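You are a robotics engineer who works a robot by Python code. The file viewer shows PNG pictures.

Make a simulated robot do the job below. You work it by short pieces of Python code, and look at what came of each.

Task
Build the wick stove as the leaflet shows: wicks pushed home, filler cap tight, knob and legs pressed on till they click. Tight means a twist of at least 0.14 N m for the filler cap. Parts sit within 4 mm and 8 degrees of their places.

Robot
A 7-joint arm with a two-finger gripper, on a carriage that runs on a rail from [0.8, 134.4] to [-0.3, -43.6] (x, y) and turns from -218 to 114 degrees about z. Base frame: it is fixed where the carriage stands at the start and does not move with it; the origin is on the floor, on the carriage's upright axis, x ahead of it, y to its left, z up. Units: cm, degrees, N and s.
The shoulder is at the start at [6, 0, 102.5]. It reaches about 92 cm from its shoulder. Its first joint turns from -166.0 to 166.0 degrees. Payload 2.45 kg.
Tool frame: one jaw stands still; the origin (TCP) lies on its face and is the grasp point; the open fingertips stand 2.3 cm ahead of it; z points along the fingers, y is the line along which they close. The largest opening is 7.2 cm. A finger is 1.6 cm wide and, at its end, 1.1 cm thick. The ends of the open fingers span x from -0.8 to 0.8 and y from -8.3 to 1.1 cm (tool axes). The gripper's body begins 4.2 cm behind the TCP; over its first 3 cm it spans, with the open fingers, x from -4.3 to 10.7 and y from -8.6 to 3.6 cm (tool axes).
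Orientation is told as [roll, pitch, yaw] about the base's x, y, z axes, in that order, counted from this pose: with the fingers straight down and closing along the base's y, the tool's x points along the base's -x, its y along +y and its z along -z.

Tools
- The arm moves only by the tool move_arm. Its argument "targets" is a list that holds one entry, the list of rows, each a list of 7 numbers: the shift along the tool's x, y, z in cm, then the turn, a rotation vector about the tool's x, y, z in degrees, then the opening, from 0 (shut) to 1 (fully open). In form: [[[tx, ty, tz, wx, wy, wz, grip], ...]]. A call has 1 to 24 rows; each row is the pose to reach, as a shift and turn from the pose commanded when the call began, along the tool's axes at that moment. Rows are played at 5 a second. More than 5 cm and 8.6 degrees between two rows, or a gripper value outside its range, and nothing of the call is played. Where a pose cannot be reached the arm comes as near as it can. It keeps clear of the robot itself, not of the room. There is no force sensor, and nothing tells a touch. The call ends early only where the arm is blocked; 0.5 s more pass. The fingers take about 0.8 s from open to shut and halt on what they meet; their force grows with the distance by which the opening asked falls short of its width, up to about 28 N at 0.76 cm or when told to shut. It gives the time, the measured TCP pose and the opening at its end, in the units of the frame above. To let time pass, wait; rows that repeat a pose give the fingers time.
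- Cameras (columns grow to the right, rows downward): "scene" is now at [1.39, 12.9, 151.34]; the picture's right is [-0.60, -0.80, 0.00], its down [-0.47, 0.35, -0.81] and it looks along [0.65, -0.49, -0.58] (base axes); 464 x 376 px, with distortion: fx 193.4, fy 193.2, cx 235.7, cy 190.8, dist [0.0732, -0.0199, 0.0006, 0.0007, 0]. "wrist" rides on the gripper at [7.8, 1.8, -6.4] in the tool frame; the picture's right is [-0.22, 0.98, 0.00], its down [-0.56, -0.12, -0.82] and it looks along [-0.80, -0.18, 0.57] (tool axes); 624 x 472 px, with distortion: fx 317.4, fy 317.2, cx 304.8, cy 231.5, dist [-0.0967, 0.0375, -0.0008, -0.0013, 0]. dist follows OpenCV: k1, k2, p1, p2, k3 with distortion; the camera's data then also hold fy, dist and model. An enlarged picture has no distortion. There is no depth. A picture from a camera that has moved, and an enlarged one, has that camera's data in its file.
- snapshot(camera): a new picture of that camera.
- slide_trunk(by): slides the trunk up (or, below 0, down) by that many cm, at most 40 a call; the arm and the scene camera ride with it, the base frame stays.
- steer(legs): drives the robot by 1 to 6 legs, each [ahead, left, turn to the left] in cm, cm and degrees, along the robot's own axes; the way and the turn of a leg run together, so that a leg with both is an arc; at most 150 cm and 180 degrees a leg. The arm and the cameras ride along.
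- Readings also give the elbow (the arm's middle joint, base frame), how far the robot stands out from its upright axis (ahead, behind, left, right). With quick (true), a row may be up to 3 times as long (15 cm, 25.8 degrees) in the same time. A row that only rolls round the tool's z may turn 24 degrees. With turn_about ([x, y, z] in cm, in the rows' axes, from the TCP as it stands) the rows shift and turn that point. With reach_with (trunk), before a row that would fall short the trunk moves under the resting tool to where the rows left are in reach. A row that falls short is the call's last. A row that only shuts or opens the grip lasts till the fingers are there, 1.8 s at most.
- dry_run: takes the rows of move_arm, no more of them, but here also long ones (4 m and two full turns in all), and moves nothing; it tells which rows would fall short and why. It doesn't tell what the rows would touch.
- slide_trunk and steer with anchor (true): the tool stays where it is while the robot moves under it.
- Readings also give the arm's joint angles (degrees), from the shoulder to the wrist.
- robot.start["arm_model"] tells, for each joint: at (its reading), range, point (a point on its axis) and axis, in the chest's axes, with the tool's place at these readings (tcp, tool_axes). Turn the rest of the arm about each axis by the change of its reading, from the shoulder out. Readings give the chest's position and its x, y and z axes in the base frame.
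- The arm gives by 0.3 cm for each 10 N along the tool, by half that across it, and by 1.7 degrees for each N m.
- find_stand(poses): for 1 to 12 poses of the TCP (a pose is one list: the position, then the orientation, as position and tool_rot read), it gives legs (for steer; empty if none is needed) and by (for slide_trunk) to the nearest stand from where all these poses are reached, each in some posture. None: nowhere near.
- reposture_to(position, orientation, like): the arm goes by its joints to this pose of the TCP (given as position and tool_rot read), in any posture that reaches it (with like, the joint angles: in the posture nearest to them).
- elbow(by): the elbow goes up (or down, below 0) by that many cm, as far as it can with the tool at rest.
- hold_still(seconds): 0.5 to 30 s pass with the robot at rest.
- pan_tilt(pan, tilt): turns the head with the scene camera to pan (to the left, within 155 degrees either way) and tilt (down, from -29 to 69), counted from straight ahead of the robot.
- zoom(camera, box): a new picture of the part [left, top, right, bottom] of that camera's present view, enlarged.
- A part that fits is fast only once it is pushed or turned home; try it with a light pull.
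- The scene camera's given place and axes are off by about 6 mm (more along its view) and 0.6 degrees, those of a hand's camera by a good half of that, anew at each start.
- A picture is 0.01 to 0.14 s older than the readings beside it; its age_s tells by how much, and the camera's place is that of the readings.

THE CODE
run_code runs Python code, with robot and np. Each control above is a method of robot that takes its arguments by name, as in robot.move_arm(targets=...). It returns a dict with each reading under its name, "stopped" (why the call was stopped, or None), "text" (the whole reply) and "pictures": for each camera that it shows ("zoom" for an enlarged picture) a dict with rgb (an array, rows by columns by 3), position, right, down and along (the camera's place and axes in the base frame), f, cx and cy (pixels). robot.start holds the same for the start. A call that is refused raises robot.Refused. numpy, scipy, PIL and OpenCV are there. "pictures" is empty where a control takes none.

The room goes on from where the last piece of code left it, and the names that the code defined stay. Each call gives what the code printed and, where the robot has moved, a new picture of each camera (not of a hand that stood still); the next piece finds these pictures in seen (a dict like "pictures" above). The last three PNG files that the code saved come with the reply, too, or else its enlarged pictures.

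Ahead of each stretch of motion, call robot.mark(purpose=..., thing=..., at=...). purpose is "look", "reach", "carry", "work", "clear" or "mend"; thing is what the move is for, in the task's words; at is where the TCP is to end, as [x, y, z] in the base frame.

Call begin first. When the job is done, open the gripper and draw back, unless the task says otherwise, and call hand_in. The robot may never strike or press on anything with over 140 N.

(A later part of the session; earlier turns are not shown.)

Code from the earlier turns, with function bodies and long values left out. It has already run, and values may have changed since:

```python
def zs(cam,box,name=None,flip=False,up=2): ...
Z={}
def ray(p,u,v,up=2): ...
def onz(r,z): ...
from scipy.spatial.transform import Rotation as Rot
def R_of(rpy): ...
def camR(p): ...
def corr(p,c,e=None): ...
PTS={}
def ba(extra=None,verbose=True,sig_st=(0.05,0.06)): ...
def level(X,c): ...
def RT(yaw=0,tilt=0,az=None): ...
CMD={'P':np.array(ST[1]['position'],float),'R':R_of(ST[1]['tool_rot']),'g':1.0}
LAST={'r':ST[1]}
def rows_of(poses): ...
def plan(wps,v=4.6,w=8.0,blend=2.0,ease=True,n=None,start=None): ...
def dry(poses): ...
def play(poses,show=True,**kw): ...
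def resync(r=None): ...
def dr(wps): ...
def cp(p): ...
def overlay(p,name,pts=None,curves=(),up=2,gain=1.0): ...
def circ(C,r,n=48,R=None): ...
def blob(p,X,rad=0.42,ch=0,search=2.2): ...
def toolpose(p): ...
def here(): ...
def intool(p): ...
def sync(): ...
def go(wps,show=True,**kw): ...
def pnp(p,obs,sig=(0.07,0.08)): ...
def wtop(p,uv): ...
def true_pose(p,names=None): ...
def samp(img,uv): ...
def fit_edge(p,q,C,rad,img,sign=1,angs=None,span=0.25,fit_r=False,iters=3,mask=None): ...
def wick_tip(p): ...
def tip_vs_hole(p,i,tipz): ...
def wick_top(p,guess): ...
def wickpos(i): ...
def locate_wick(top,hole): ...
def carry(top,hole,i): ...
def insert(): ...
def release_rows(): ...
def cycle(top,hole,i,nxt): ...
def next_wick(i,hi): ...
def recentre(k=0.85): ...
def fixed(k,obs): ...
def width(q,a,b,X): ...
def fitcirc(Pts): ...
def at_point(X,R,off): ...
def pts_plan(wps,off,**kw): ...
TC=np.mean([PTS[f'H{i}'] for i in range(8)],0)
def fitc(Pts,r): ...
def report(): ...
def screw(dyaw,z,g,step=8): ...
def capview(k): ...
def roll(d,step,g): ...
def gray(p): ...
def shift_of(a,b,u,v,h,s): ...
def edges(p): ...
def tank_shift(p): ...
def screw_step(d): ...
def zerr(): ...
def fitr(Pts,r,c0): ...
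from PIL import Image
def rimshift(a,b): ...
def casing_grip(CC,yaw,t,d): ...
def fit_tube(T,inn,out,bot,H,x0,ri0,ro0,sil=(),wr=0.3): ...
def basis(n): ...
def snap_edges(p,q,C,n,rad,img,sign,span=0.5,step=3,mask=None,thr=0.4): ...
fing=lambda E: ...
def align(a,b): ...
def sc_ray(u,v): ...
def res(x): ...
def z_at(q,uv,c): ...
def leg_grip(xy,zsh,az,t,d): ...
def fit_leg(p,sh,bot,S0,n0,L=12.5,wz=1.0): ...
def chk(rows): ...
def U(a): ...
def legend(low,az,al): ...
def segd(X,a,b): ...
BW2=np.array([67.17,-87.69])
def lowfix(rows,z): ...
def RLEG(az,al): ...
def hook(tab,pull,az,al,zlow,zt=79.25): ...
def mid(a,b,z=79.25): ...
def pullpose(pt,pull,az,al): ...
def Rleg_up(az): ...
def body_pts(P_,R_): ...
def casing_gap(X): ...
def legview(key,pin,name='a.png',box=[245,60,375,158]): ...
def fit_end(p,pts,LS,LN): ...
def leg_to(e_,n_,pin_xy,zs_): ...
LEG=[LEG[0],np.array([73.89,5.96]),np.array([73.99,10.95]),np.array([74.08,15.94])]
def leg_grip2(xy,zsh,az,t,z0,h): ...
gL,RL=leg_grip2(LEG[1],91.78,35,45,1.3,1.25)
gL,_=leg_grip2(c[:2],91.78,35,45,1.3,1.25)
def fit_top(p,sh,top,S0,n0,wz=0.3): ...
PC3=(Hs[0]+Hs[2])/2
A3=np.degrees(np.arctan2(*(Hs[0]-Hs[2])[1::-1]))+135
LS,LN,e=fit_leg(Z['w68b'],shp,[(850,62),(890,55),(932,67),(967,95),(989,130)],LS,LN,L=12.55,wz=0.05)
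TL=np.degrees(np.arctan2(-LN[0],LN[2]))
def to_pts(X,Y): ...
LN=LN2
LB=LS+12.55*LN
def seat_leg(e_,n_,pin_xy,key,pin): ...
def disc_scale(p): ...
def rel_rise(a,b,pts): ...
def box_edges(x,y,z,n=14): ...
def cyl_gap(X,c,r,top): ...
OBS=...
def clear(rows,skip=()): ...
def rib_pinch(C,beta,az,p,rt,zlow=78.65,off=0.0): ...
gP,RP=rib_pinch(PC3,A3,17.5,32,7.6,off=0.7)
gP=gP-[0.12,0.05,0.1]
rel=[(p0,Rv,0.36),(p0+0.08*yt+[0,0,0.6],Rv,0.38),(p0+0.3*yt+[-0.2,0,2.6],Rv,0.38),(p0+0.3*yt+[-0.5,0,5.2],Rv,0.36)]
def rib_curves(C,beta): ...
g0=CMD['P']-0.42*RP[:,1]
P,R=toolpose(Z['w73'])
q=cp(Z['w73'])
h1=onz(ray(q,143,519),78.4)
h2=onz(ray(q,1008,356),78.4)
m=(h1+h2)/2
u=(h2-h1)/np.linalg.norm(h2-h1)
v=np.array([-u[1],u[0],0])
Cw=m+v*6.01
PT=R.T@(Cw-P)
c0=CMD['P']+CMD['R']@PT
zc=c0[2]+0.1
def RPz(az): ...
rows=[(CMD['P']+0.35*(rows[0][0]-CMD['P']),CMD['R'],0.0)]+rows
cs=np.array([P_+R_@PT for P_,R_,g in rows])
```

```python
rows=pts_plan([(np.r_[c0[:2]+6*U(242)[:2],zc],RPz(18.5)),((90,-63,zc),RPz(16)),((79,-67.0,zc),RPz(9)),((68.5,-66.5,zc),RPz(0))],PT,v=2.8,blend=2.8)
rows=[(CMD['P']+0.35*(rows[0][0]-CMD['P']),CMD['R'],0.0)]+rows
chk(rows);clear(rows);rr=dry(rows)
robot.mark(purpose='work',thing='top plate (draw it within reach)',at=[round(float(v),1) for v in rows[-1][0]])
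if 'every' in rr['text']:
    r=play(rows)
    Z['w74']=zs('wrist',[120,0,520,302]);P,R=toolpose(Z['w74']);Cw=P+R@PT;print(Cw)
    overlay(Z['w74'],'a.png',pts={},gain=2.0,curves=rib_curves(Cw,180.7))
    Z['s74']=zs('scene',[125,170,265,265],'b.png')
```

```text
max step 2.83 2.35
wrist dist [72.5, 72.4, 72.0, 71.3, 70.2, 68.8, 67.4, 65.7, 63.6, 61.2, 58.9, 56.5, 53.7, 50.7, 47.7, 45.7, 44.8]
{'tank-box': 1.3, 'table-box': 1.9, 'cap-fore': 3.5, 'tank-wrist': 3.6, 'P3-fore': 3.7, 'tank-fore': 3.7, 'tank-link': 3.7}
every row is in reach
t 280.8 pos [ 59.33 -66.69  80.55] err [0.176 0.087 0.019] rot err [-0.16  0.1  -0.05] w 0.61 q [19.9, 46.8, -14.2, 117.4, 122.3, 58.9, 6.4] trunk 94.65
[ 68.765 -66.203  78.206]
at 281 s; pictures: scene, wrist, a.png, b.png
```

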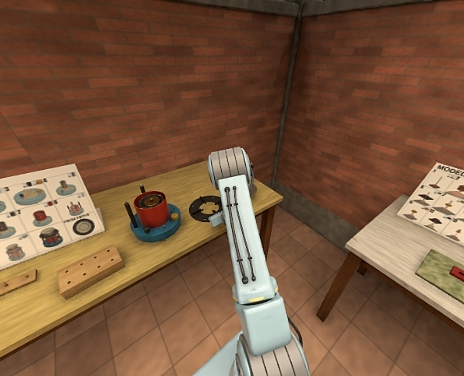

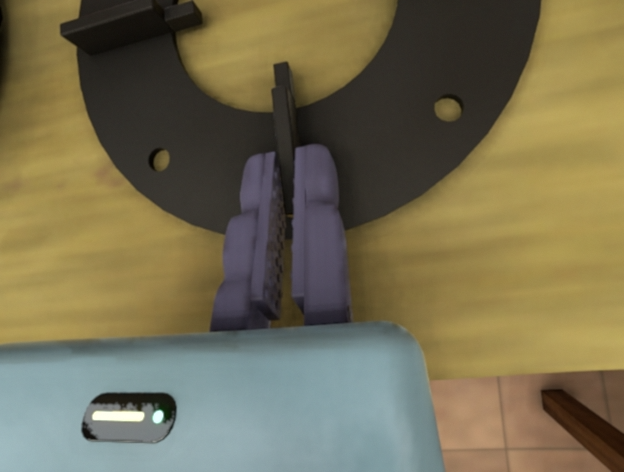

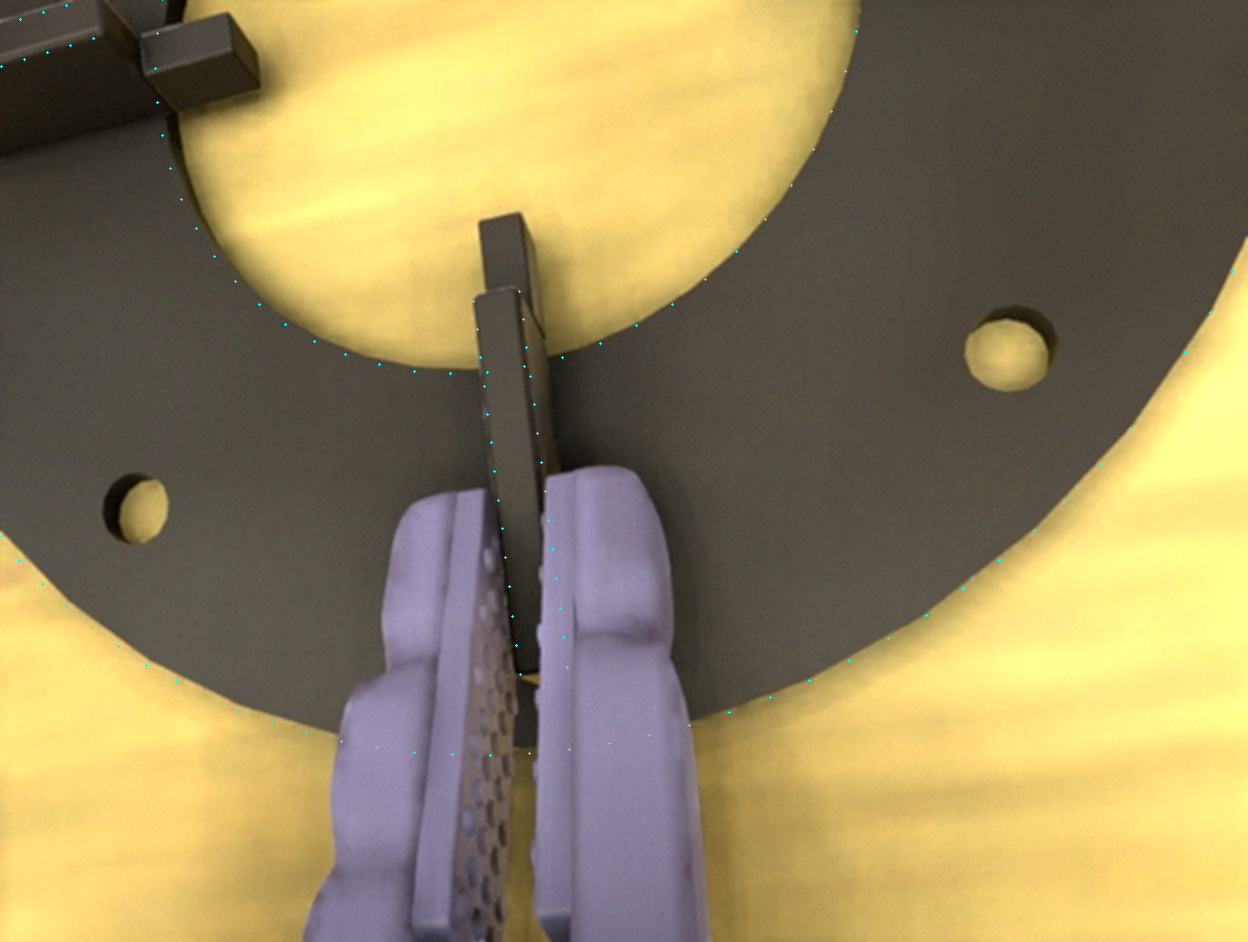

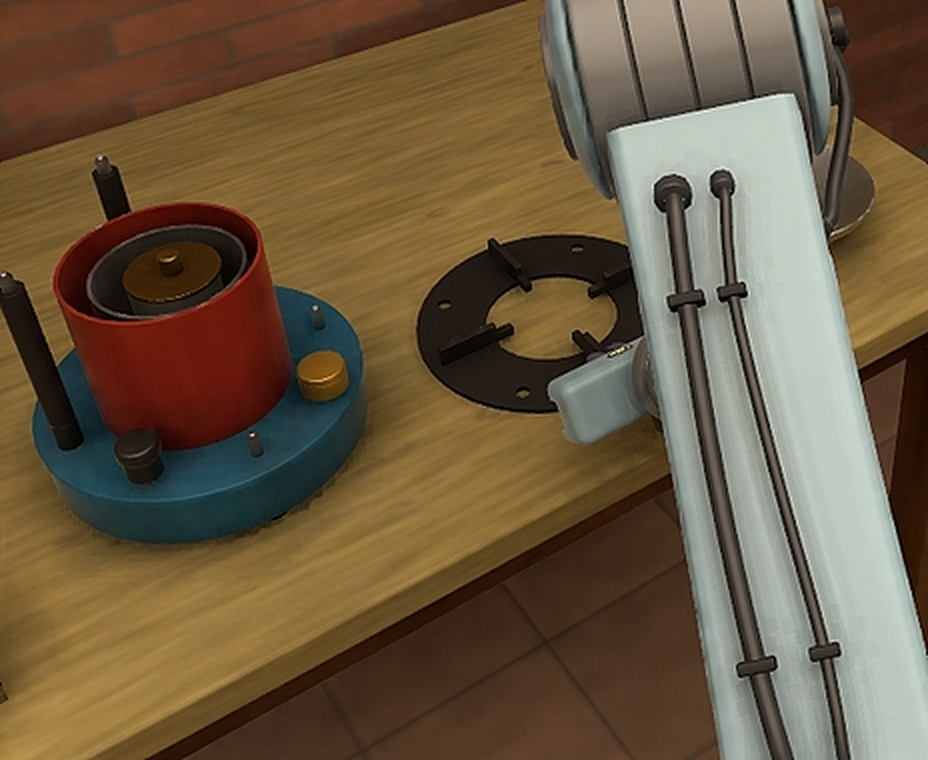

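```python
q=cp(Z['w74']);h1=onz(ray(q,136,508),78.4);h2=onz(ray(q,1011,349),78.4);m=(h1+h2)/2;u=(h2-h1)/np.linalg.norm(h2-h1);v=np.array([-u[1],u[0],0])
PC4=m+v*6.01;A4=np.degrees(np.arctan2(-v[1],-v[0]))%360;print(PC4,A4,np.linalg.norm(h2-h1))
p0=CMD['P']-[0,0,0.05];Rv=CMD['R'];yt=Rv[:,1]
up=np.array([61,-58,102.0]);Ru=RT(-165,32,15)
robot.mark(purpose='clear',thing='top plate',at=[round(float(v),1) for v in up])
rel=[(p0,Rv,0.25),(p0+0.3*yt+[0,0,0.6],Rv,0.3)]
rows=rel+plan([(p0+0.4*yt+[-0.3,0,4],Rv,0.35),(up,Ru,0.45)],v=4.3,blend=1.5,start=rel[-1])
chk(rows);clear(rows);rr=dry(rows)
if 'every' in rr['text']:
    r=play(rows)
    Pc=CMD['P'].copy();Rc=CMD['R'].copy();c0_=np.array(r['chest position']);ax0=np.array(r['chest axes']);pm=np.array(r['position'])
    robot.mark(purpose='reach',thing='leg',at=[73.9,9.9,91.9])
    r=robot.steer(legs=[[0,17,0]]);print(r['text']);LAST['r']=r
    c1_=np.array(r['chest position']);ax1=np.array(r['chest axes']);dyaw=np.arctan2(ax1[0,1],ax1[0,0])-np.arctan2(ax0[0,1],ax0[0,0]);Rz_=Rot.from_rotvec([0,0,dyaw]).as_matrix()
    CMD['P']=c1_+Rz_@(Pc-c0_);CMD['R']=Rz_@Rc;print(np.degrees(dyaw),'err now',np.array(r['position'])-CMD['P'])
    Z['s75']=zs('scene',[140,170,280,265]);overlay(Z['s75'],'b.png',pts={k:PTS[k] for k in ('P2','P3')},gain=1.3,curves=rib_curves(PC4,A4))
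```

```text
[ 68.822 -66.266  78.4  ] 179.8100655911256 11.945176028050133
max step 3.88 5.85
wrist dist [44.8, 44.9, 44.7, 44.6, 45.4, 46.8, 48.8, 51.2, 53.1, 54.0]
{'table-box': 2.0, 'tank-box': 12.6, 'bowl-box': 12.8, 'cap-box': 12.9, 'bowl-link': 14.0, 'casing-box': 14.2, 'tank-link': 17.3}
every row is in reach
t 283.7 pos [ 61.06 -58.07 102.11] err [ 0.06 -0.07  0.11] rot err [-0.16 -0.04 -0.11] w 3.19 q [-3.2, 25.3, -31.6, 97.6, 35.9, 51.7, 96.0] trunk 94.47
time_s: 285.4
position: [61.33, -40.86, 102.03]
tool_rot: [0.1, 32.0, -164.9]
gripper_width: 3.19
joint angles: [-3.2, 25.3, -31.6, 97.6, 36.0, 51.6, 96.0]
elbow: [26.14, -27.38, 130.12]
trunk travel left (down, up): [-42.8, 16.2]
robot x, y, heading: [-0.4, -26.6, -0.4]
stands out: [67.2, 22.8, 181.8, 38.3]
chest position: [-0.06, -26.35, 94.51]
chest axes: [[1.0, -0.0097, -0.0002], [0.0097, 1.0, 0.0], [0.0002, 0.0, 1.0]]
head pan, tilt: [-36.9, 35.6]
0.05735111990439821 err now [ 0.155  0.079 -0.01 ]
at 285 s; pictures: scene, wrist, b.png
```

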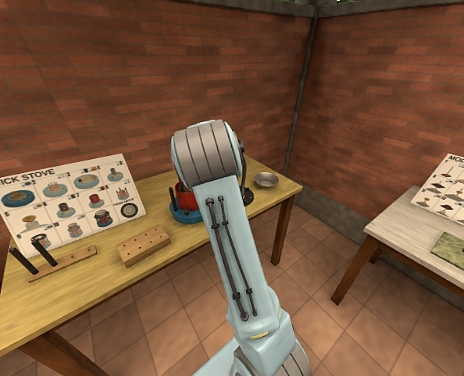

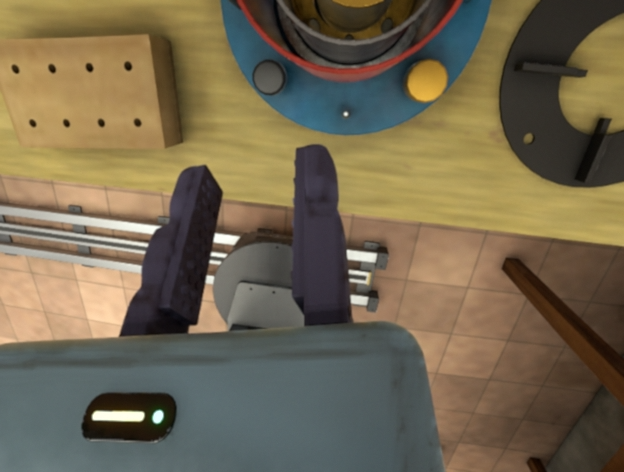

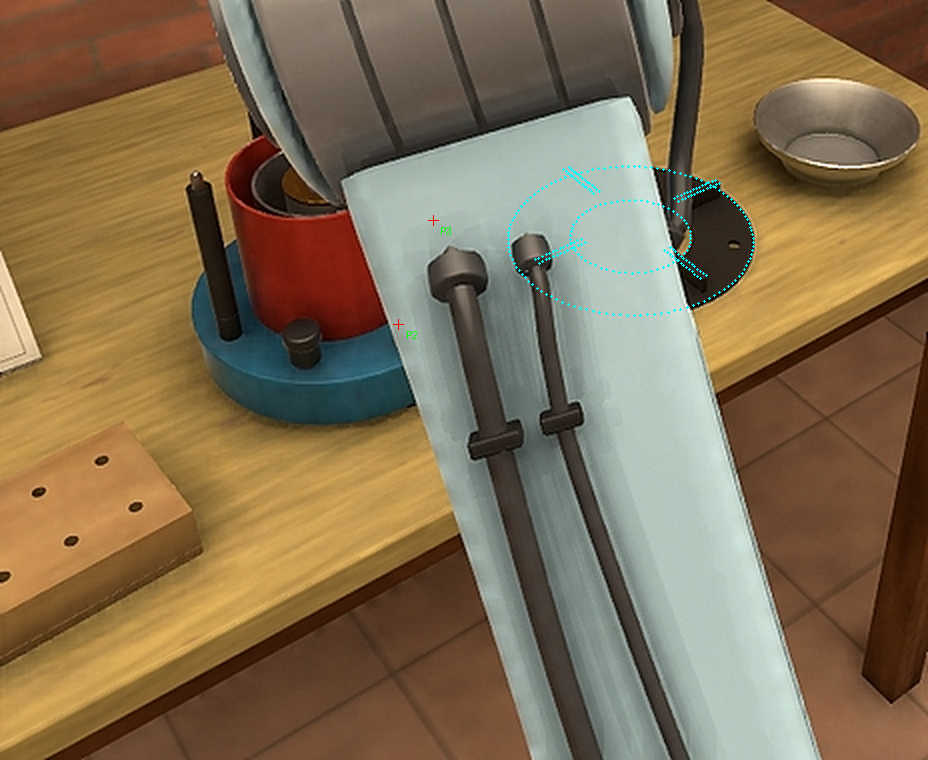

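```python
def pick_leg(i,az,d,via,key):
    global gL,RL
    gL,RL=leg_grip(LEG[i],91.78,az,30,d);gL=gL+0.08*RL[:,1]
    robot.mark(purpose='reach',thing='leg',at=[round(float(v),1) for v in gL])
    pre=gL+0.7*RL[:,1]-[0.2,0,0.1]
    rows=plan(via+[(pre+[-0.8,-0.6,4.6],RL,0.45),(pre+[-0.1,-0.1,1.5],RL,0.45),(pre,RL,0.45)],v=4.4,blend=1.3)
    chk(rows);rr=dry(rows)
    assert 'every' in rr['text']
    r=play(rows)
    Z[key]=zs('wrist',[205,110,335,230]);P,R=toolpose(Z[key])
    overlay(Z[key],'a.png',pts={},gain=1.5,curves=[circ(np.r_[LEG[i],z],0.79,24) for z in (91.78,79.25)]+[circ(np.r_[LEG[i],92.98],0.17,12)])
    return r
r=pick_leg(2,28,1.8,[((66,-20,101),RT(-158,30,22),0.45)],'w76')
```

```text
max step 4.32 1.45
wrist dist [54.0, 53.9, 54.0, 54.5, 55.2, 56.3, 57.5, 58.9, 60.5, 62.5, 64.6, 66.9, 69.1, 69.2, 69.1]
every row is in reach
t 289.4 pos [74.22  9.39 92.  ] err [ 0.179  0.039 -0.196] rot err [ 0.17 -0.14 -0.25] w 3.19 q [-41.3, 59.7, -35.5, 51.6, 26.6, 55.3, 145.5] trunk 94.44
at 289 s; pictures: scene, wrist, a.png
```

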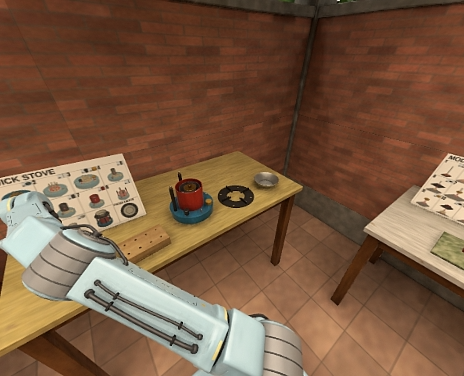

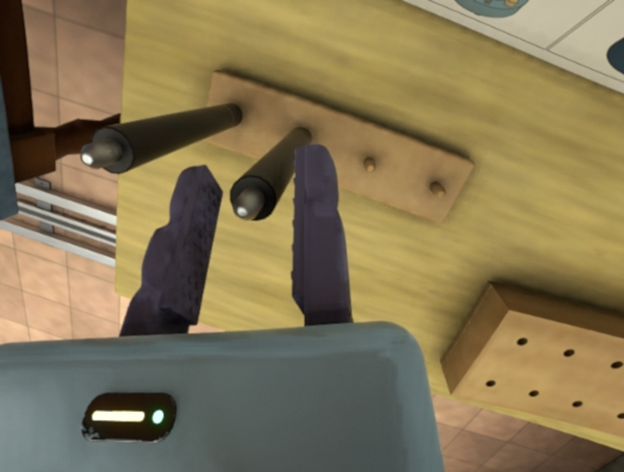

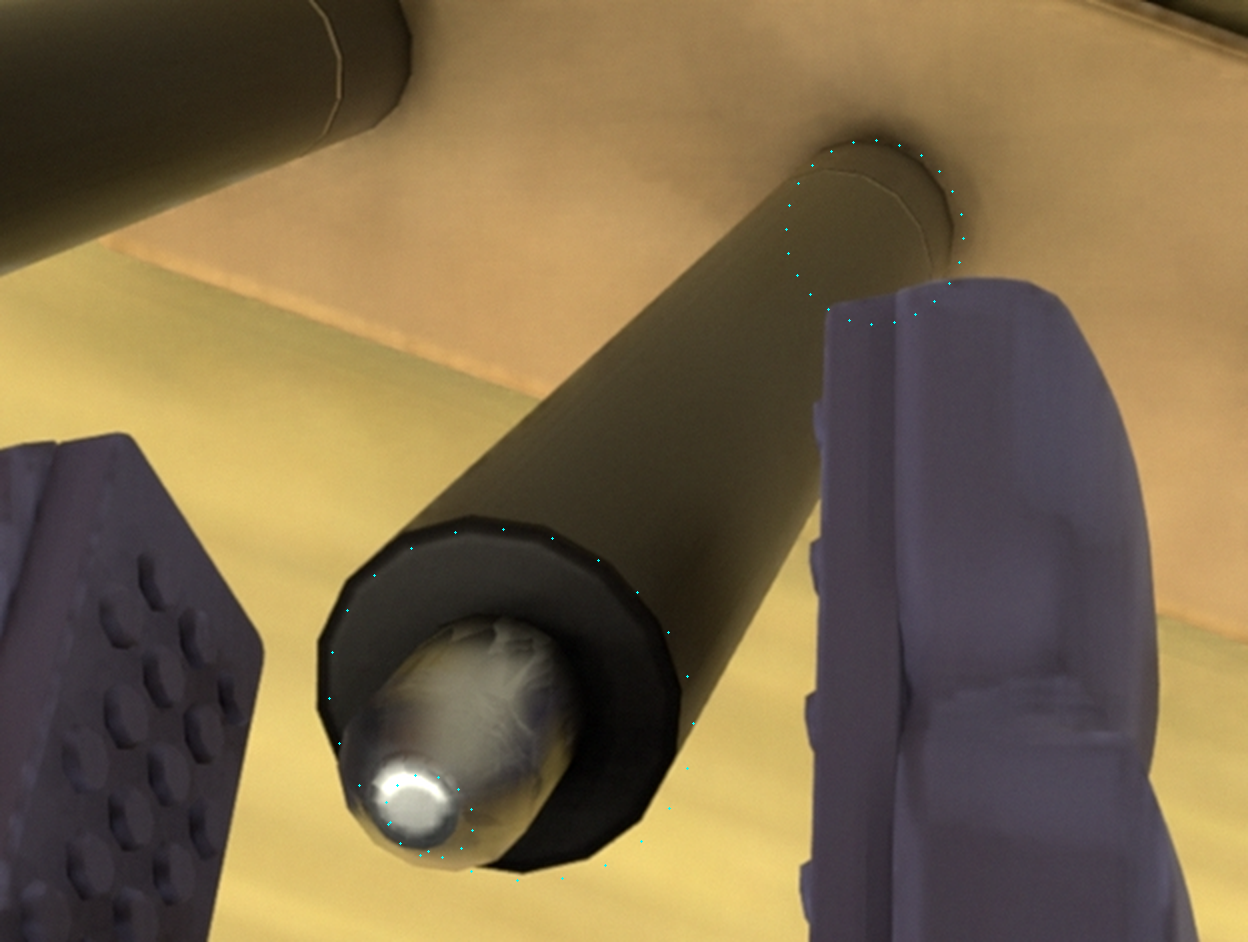

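```python
def close_on_leg(key,shp,az,d,key2):
    global LS,LN,LB,TL
    q=cp(Z[key]);P,R=toolpose(Z[key]);c,e=fitcirc([onz(ray(q,*uv),91.78) for uv in shp]);print(c,e)
    g,_=leg_grip(c[:2],91.78,az,30,d);g=g+0.08*RL[:,1];dP=g-P;print('shift',R.T@dP)
    g0=CMD['P']+dP
    r=play([(CMD['P']+0.5*dP,RL,0.38),(g0,RL,0.28),(g0,RL,0.0),(g0,RL,0.0)])
    Z[key2]=zs('wrist',[235,100,365,220]);P,R=toolpose(Z[key2])
    LS=R.T@(np.r_[c[:2],91.78]-P);LS[1]=-0.66;LN=R.T@[0,0,-1];LB=LS+12.55*LN;TL=np.degrees(np.arctan2(-LN[0],LN[2]));print(LS,LN,TL)
    return r
def carry_leg(pin,az,via):
    R0=Rleg_up(az);tgt=PTS[pin]*[1,1,0]+[-0.15,-0.05,85.7];p0=CMD['P'].copy();b0=p0+RL@LB
    robot.mark(purpose='carry',thing='leg',at=[round(float(v),1) for v in tgt-[0,0,2.7]-R0@LB])
    rows=[(p0+[0,0,z],RL,0.0) for z in (0.3,1.1,2.3)]
    rows+=pts_plan([(b0+[-0.6,-0.8,5.3],RL)]+[(np.array(v,float),Rleg_up(a)) for v,a in via]+[(tgt+[0,0,5],R0),(tgt,R0)],LB,v=4.6,blend=1.8,start=(b0+[0,0,2.3],RL,0.0))
    chk(rows);clear(rows)
    print(len(rows),{k:round(float(min(cyl_gap(np.linspace(P_+R_@LB,P_+R_@LS,13),*OBS[k]) for P_,R_,g in rows))-0.8,1) for k in OBS if k!=pin})
    return rows
r=close_on_leg('w76',[(472,515),(545,524),(612,562),(663,622),(682,690),(676,758),(643,822),(590,860),(522,873),(317,708),(319,642),(347,581),(405,532)],28,1.8,'w77')
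assert 1.3<r['gripper_width']<1.6
rows=carry_leg('P3',-20,[((70,-5,91),20),((65.5,-31,95.8),2),((67.5,-45,96.2),-14),((72.4,-50.7,96.2),-20)])
rr=dry((rows[::2]+rows[-1:]))
Image.fromarray(Z['w77']['rgb']).resize((1248,942),Image.LANCZOS).save('a.png')
```

```text
[74.023 11.008  0.801] 0.012570249292395475
shift [ 0.174 -0.538 -0.184]
t 290.8 pos [74.05  9.88 92.39] err [ 0.207  0.027 -0.054] rot err [ 0.25 -0.1  -0.3 ] w 1.48 q [-41.7, 59.7, -35.8, 51.0, 26.3, 55.9, 146.0] trunk 94.44
[ 0.19  -0.66   0.695] [-0.502  0.003  0.865] 30.135961657198997
max step 4.38 4.94
wrist dist [69.3, 69.5, 69.7, 69.7, 69.0, 67.1, 65.4, 63.9, 62.5, 61.2, 60.2, 59.4, 58.9, 58.7, 59.0, 60.1, 61.4, 63.3, 66.5, 67.7, 65.9, 64.9, 64.4]
{'casing-box': 7.7, 'casing-link': 8.5, 'P0-box': 8.9, 'P1-box': 9.1, 'P0-link': 12.7, 'P1-link': 13.7, 'casing-wrist': 15.0}
23 {'tank': 1.9, 'casing': 1.7, 'P0': 10.5, 'P1': 4.3, 'P2': 10.8, 'cap': 4.0, 'knob': 9.5, 'bowl': 29.8}
every row is in reach
at 291 s; pictures: scene, wrist, a.png
```

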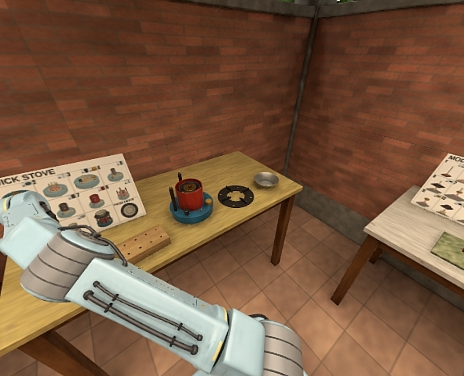

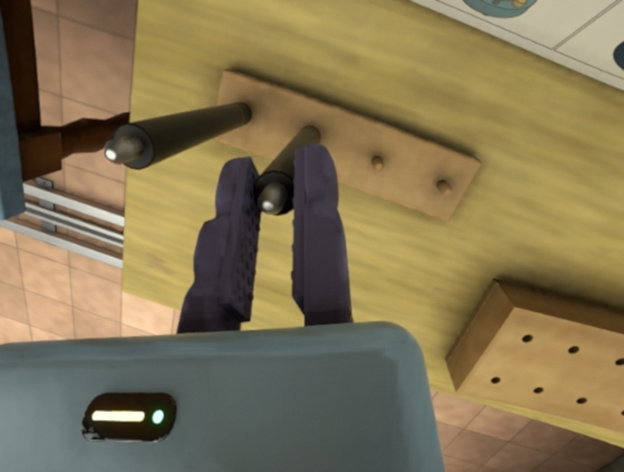

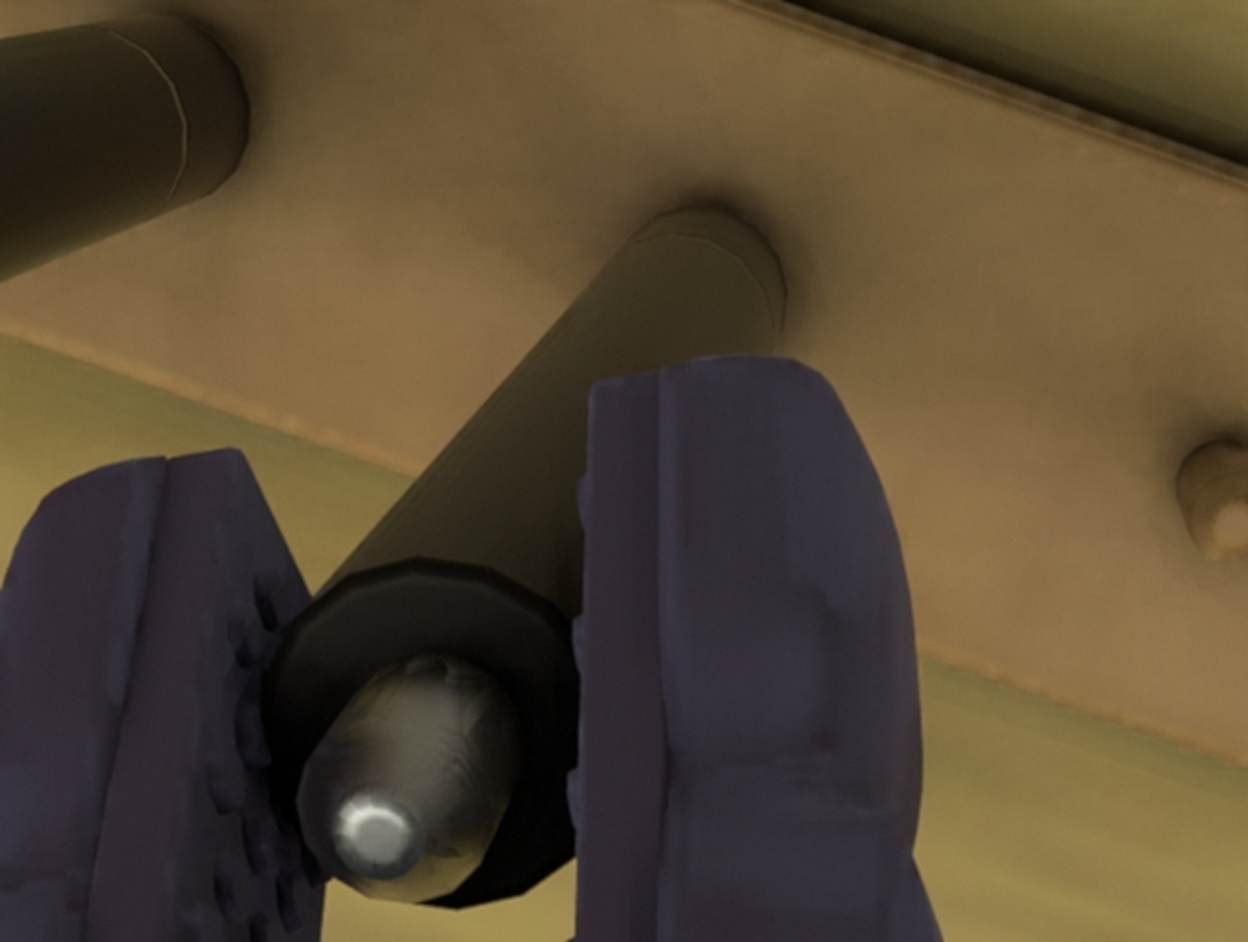

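```python
LS,LN,e=fit_leg(Z['w77'],[(415,557),(490,569),(550,602),(350,575),(290,620),(262,690),(457,910),(520,896),(570,860)],[(645,225),(672,211),(700,206),(730,213),(760,232),(780,262),(787,298)],LS,LN,L=12.55,wz=1.0)
LB=LS+12.55*LN;print(LS,LN,e)
r=play(rows)
def place_view(key,pin):
    Z[key]=zs('wrist',[235,100,365,220]);overlay(Z[key],'b.png',pts={pin:PTS[pin]},gain=1.5)
    Z[key+'b']=zs('wrist',[0,0,520,393]);P,R=toolpose(Z[key+'b']);print('end',P+R@LB,R@LN)
    overlay(Z[key+'b'],'a.png',pts={k:PTS[k] for k in ('P0','P1','P2','P3')},gain=1.5,curves=[circ(np.r_[TC[:2],83],10.37,180)])
place_view('w78','P3')
```

```text
[ 0.229 -0.651  0.721] [-0.507 -0.01   0.862] 0.014893768763792337
t 295.9 pos [ 71.93 -50.58  98.83] err [0.128 0.093 0.077] rot err [-0.15 -0.12  0.05] w 1.48 q [-3.2, 48.1, -46.4, 69.9, 33.9, 56.0, 135.6] trunk 94.44
end [ 72.781 -50.029  85.593] [ 0.     0.012 -1.   ]
at 296 s; pictures: scene, wrist, b.png, a.png
```

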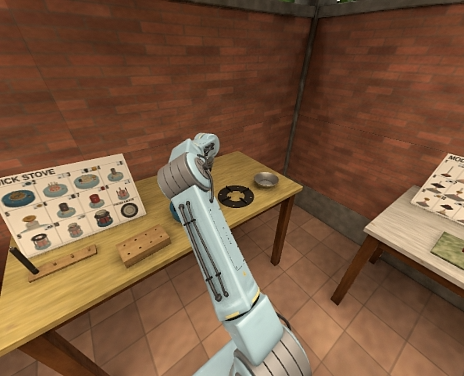

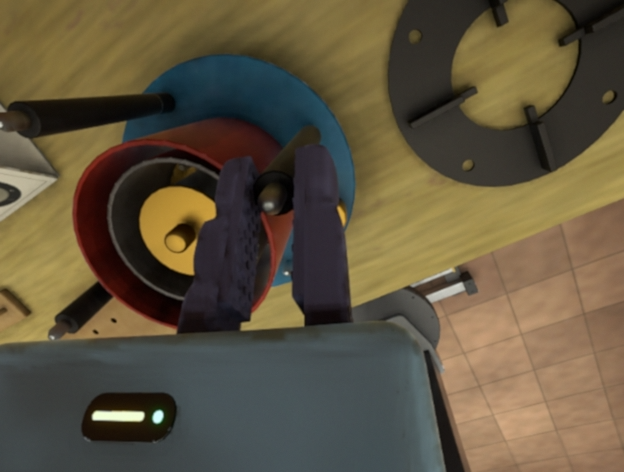

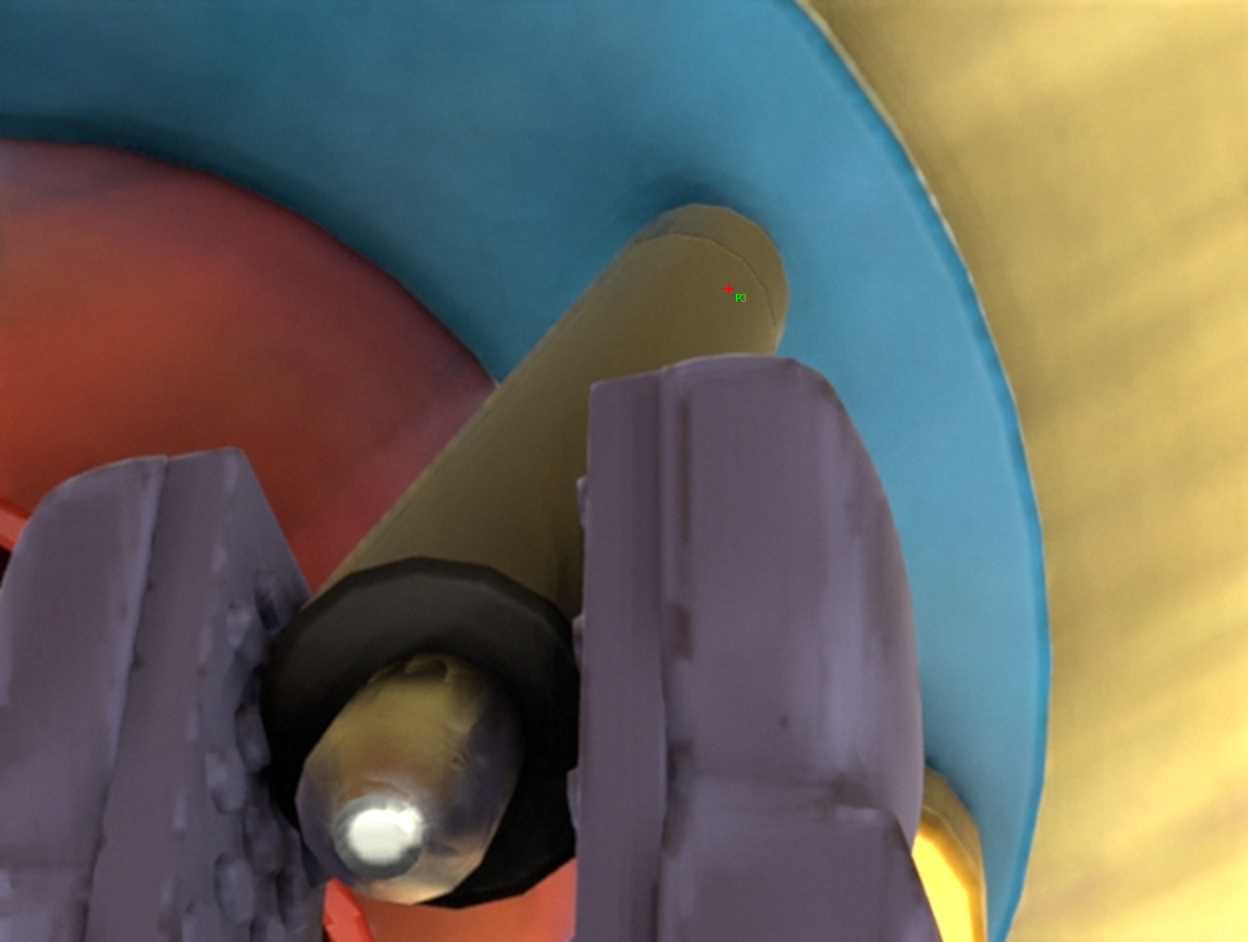

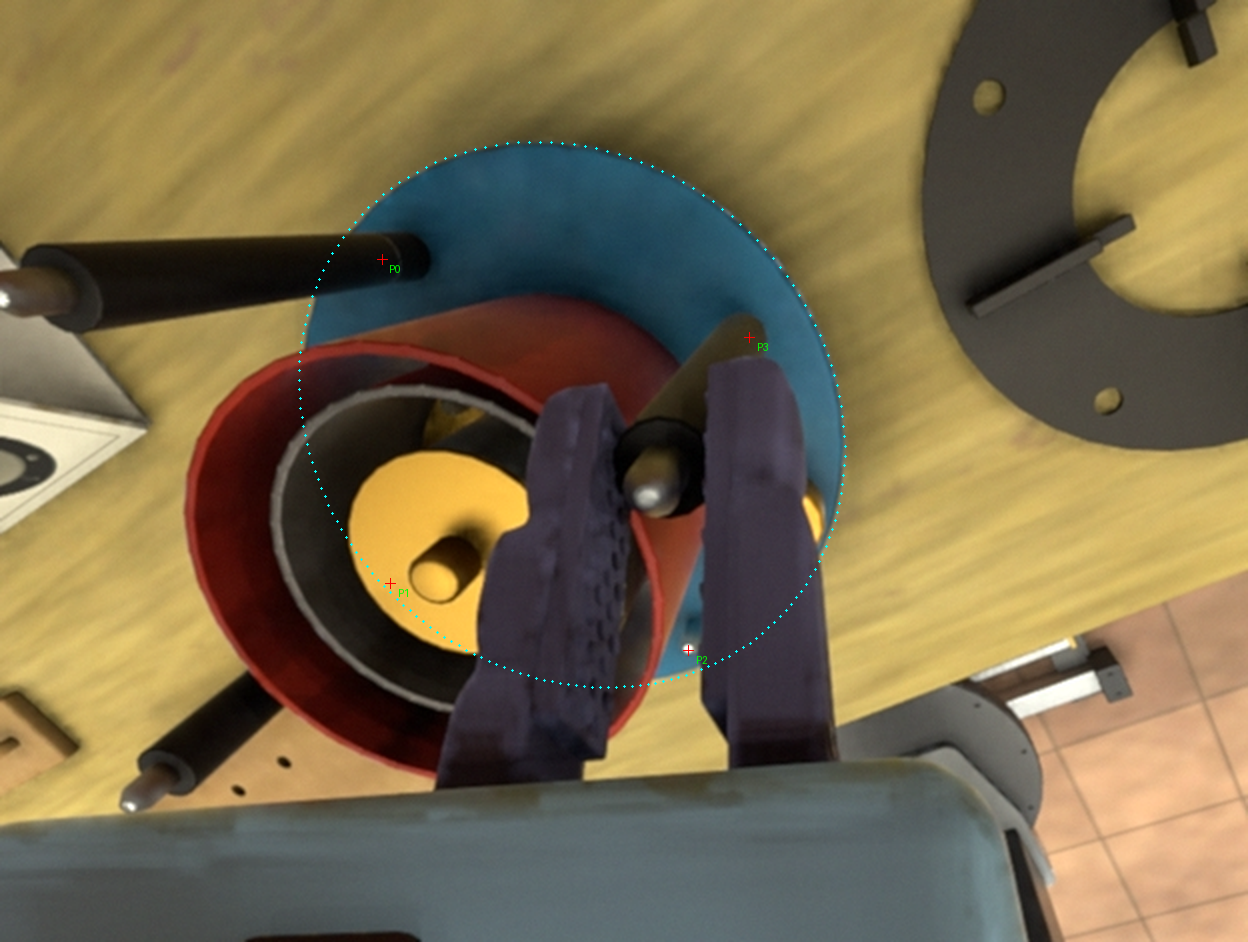

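```python
def tank_off(p,angs):
    rgb=p['rgb'].astype(float);f=fit_edge(p,cp(p),np.r_[TC[:2],83.0],10.36,rgb[...,2]-rgb[...,0],sign=-1,angs=angs,span=0.4);print('tank',f);return f[0][:2]-TC[:2]
off=tank_off(Z['w78b'],np.r_[np.arange(-122,-2,2),np.arange(22,34,2)]);q=cp(Z['w78b'])
print('off',off,'P2',onz(ray(q,687,649),84.72)-PTS['P2'],'P0 foot',fitr([onz(ray(q,*uv),83.0) for uv in [(412,234),(424,243),(430,258),(427,272),(415,281)]],0.79,PTS['P0'])[0]-PTS['P0'][:2])
LN,e=fit_end(Z['w78'],[(668,211),(697,203),(730,208),(759,226),(779,255),(790,292),(786,325)],LS+0.05*LN,LN);LB=LS+12.55*LN;P,R=toolpose(Z['w78']);e_=P+R@LB;n_=R@LN;print(LN,e,'end',e_,n_,'pin',PTS['P3'][:2]+off)
def press_pull(key,depth,feats):
    p0=CMD['P'].copy();Rv=CMD['R']
    r=play([(p0-[0,0,z],Rv,0.0) for z in np.linspace(0,depth,5)[1:]])
    Z[key+'p']=zs('wrist',[0,0,520,393]);P,R=toolpose(Z[key+'p']);print('pressed: end',P+R@LB,np.array(r['position'])+R_of(r['tool_rot'])@LB)
    p0=CMD['P'].copy();up=(P[2]+r['position'][2])/2-p0[2]+0.17
    r=play([(p0+[0,0,z],Rv,0.0) for z in (0.45*up,0.85*up,up)])
    Z[key+'t']=zs('wrist',[0,0,520,393]);P,R=toolpose(Z[key+'t']);print('pulled: end',P+R@LB,np.array(r['position'])+R_of(r['tool_rot'])@LB)
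    print('picture shift',[tuple(map(float,s)) for s in rel_rise(Z[key+'p'],Z[key+'t'],feats)])
    for k,nm in (('p','a.png'),('t','b.png')): overlay(Z[key+k],nm,pts={},gain=1.5)
def seat_leg(e_,n_,pin_xy,key,feats):
    r=play(leg_to(e_,n_,pin_xy,(85.3,84.9,84.4,84.0)))
    P,R=here();z1=(P+R@LB)[2];z2=(np.array(r['position'])+R_of(r['tool_rot'])@LB)[2];print('end',P+R@LB,z2)
    if (z1+z2)/2>84.3: print('NOT ENTERED');return
    robot.mark(purpose='work',thing='leg (press home)',at=[round(float(v),1) for v in CMD['P']-[0,0,1.0]])
    press_pull(key,(z1+z2)/2-83.05+1.05,feats)
seat_leg(e_,n_,PTS['P3'][:2]+off,'w79',((50,290),(175,320),(60,215),(500,40),(200,110)))
```

```text
tank (array([ 72.105, -41.692,  83.   ]), 10.36, 0.014005867898604585, 64)
off [-0.02 -0.01] P2 [ 0.068  0.036 -0.002] P0 foot [0.042 0.083]
[-0.506 -0.008  0.862] 0.012523559586249844 end [ 72.79  -50.061  85.592] [ 0.001  0.009 -1.   ] pin [ 72.64  -50.187]
t 297.0 pos [ 71.84 -50.8   97.21] err [ 0.176 -0.119  0.044] rot err [-0.06 -0.33  0.15] w 1.48 q [-3.2, 48.4, -45.6, 72.1, 35.9, 52.9, 134.7] trunk 94.44
end [ 72.629 -50.023  84.123] 84.15262624310749
t 298.0 pos [ 71.71 -50.62  96.16] err [0.046 0.061 1.132] rot err [-0.15 -0.83  0.2 ] w 1.48 q [-3.2, 48.9, -44.8, 73.3, 37.7, 50.5, 134.2] trunk 94.53
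pressed: end [ 72.761 -50.161  83.175] [ 72.629 -50.195  83.109]
t 298.8 pos [ 71.86 -50.71  96.15] err [ 0.196 -0.029 -0.213] rot err [-0.1  -0.43  0.15] w 1.48 q [-3.3, 48.9, -45.0, 73.1, 37.3, 51.0, 134.4] trunk 94.5
pulled: end [ 72.757 -50.095  83.055] [ 72.687 -50.273  83.094]
picture shift [(1.0, 1.0, 0.95), (1.0, 1.0, 0.98), (1.0, 1.0, 0.91), (0.0, 0.0, 0.99), (0.0, 1.0, 0.94)]
at 299 s; pictures: scene, wrist, a.png, b.png
```

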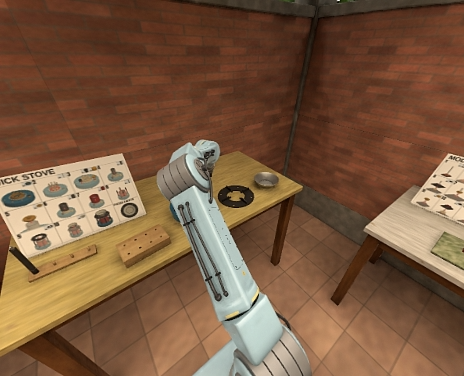

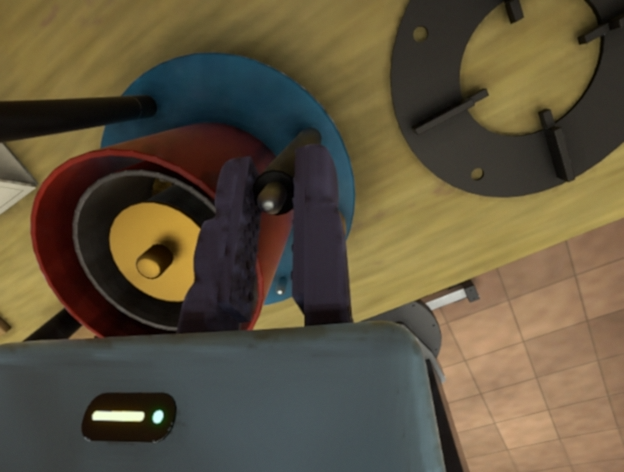

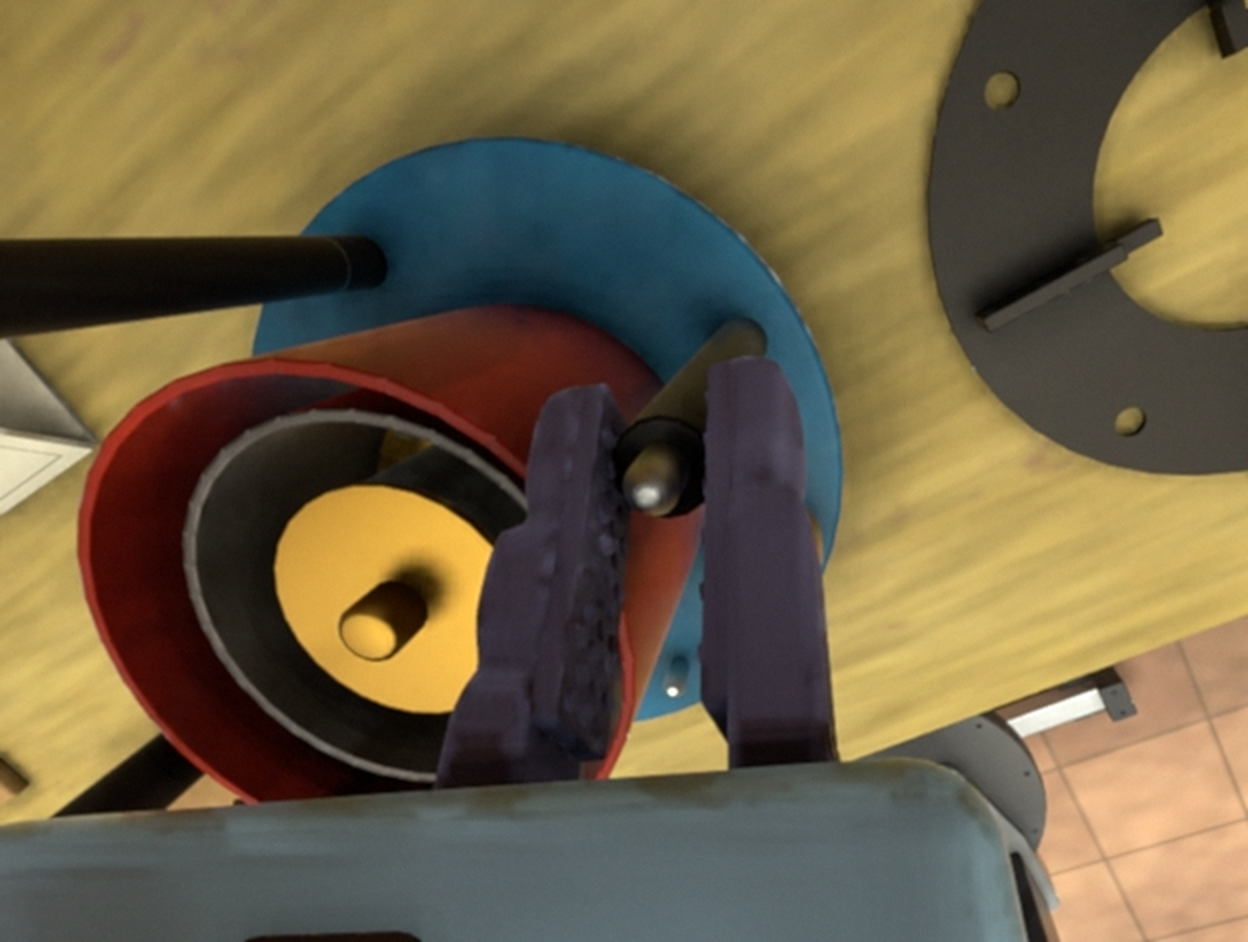

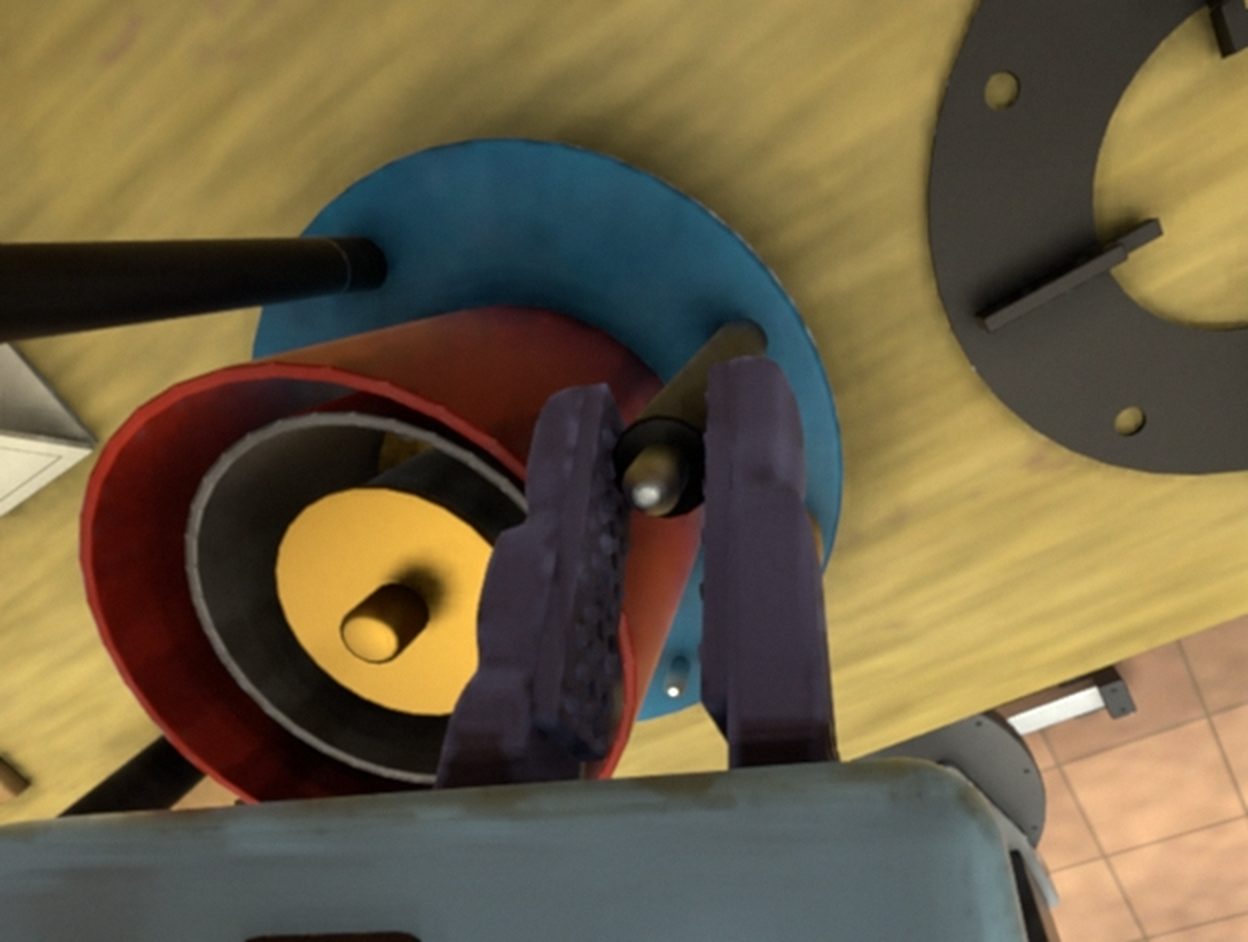

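```python
def let_go_leg():
    p0=CMD['P']-[0,0,0.25];Rv=CMD['R'];yt=Rv[:,1]
    rel=[(p0,Rv,0.32),(p0+0.25*yt+[0,0,0.6],Rv,0.34),(p0+0.4*yt+[-0.2,0,2.5],Rv,0.4),(p0+0.4*yt+[-0.6,0.3,4.8],Rv,0.45)]
    robot.mark(purpose='clear',thing='leg',at=[round(float(v),1) for v in rel[-1][0]]);return play(rel)
r=let_go_leg();OBS['P3']=(PTS['P3'],0.8,96.75)
r=pick_leg(3,31,1.9,[((70,-35,102),RT(-185,30,-5),0.45),((70.5,-10,100.5),RT(-162,30,18),0.45)],'w80')
Z['s80']=zs('scene',[160,170,280,235]);overlay(Z['s80'],'b.png',pts={k:PTS[k]*[1,1,0]+[0,0,96.75] for k in ('P0','P1','P3')},gain=1.3,curves=rib_curves(PC4,A4),up=3)
```

```text
t 300.1 pos [ 71.06 -50.92 100.93] err [ 0.132 -0.163  0.015] rot err [-0.23 -0.28  0.05] w 3.21 q [-3.7, 46.2, -47.6, 70.1, 32.1, 57.7, 135.4] trunk 94.53
max step 4.36 4.14
wrist dist [63.7, 62.8, 61.7, 60.7, 60.1, 59.8, 59.7, 60.0, 60.5, 61.2, 62.4, 63.9, 65.6, 67.5, 69.6, 71.7, 71.8, 71.7]
every row is in reach
t 304.1 pos [74.43 14.61 91.93] err [ 0.215  0.254 -0.166] rot err [ 0.25 -0.08 -0.1 ] w 3.21 q [-41.2, 66.6, -38.0, 35.8, 24.4, 64.1, 148.6] trunk 94.53
at 304 s; pictures: scene, wrist, a.png, b.png
```

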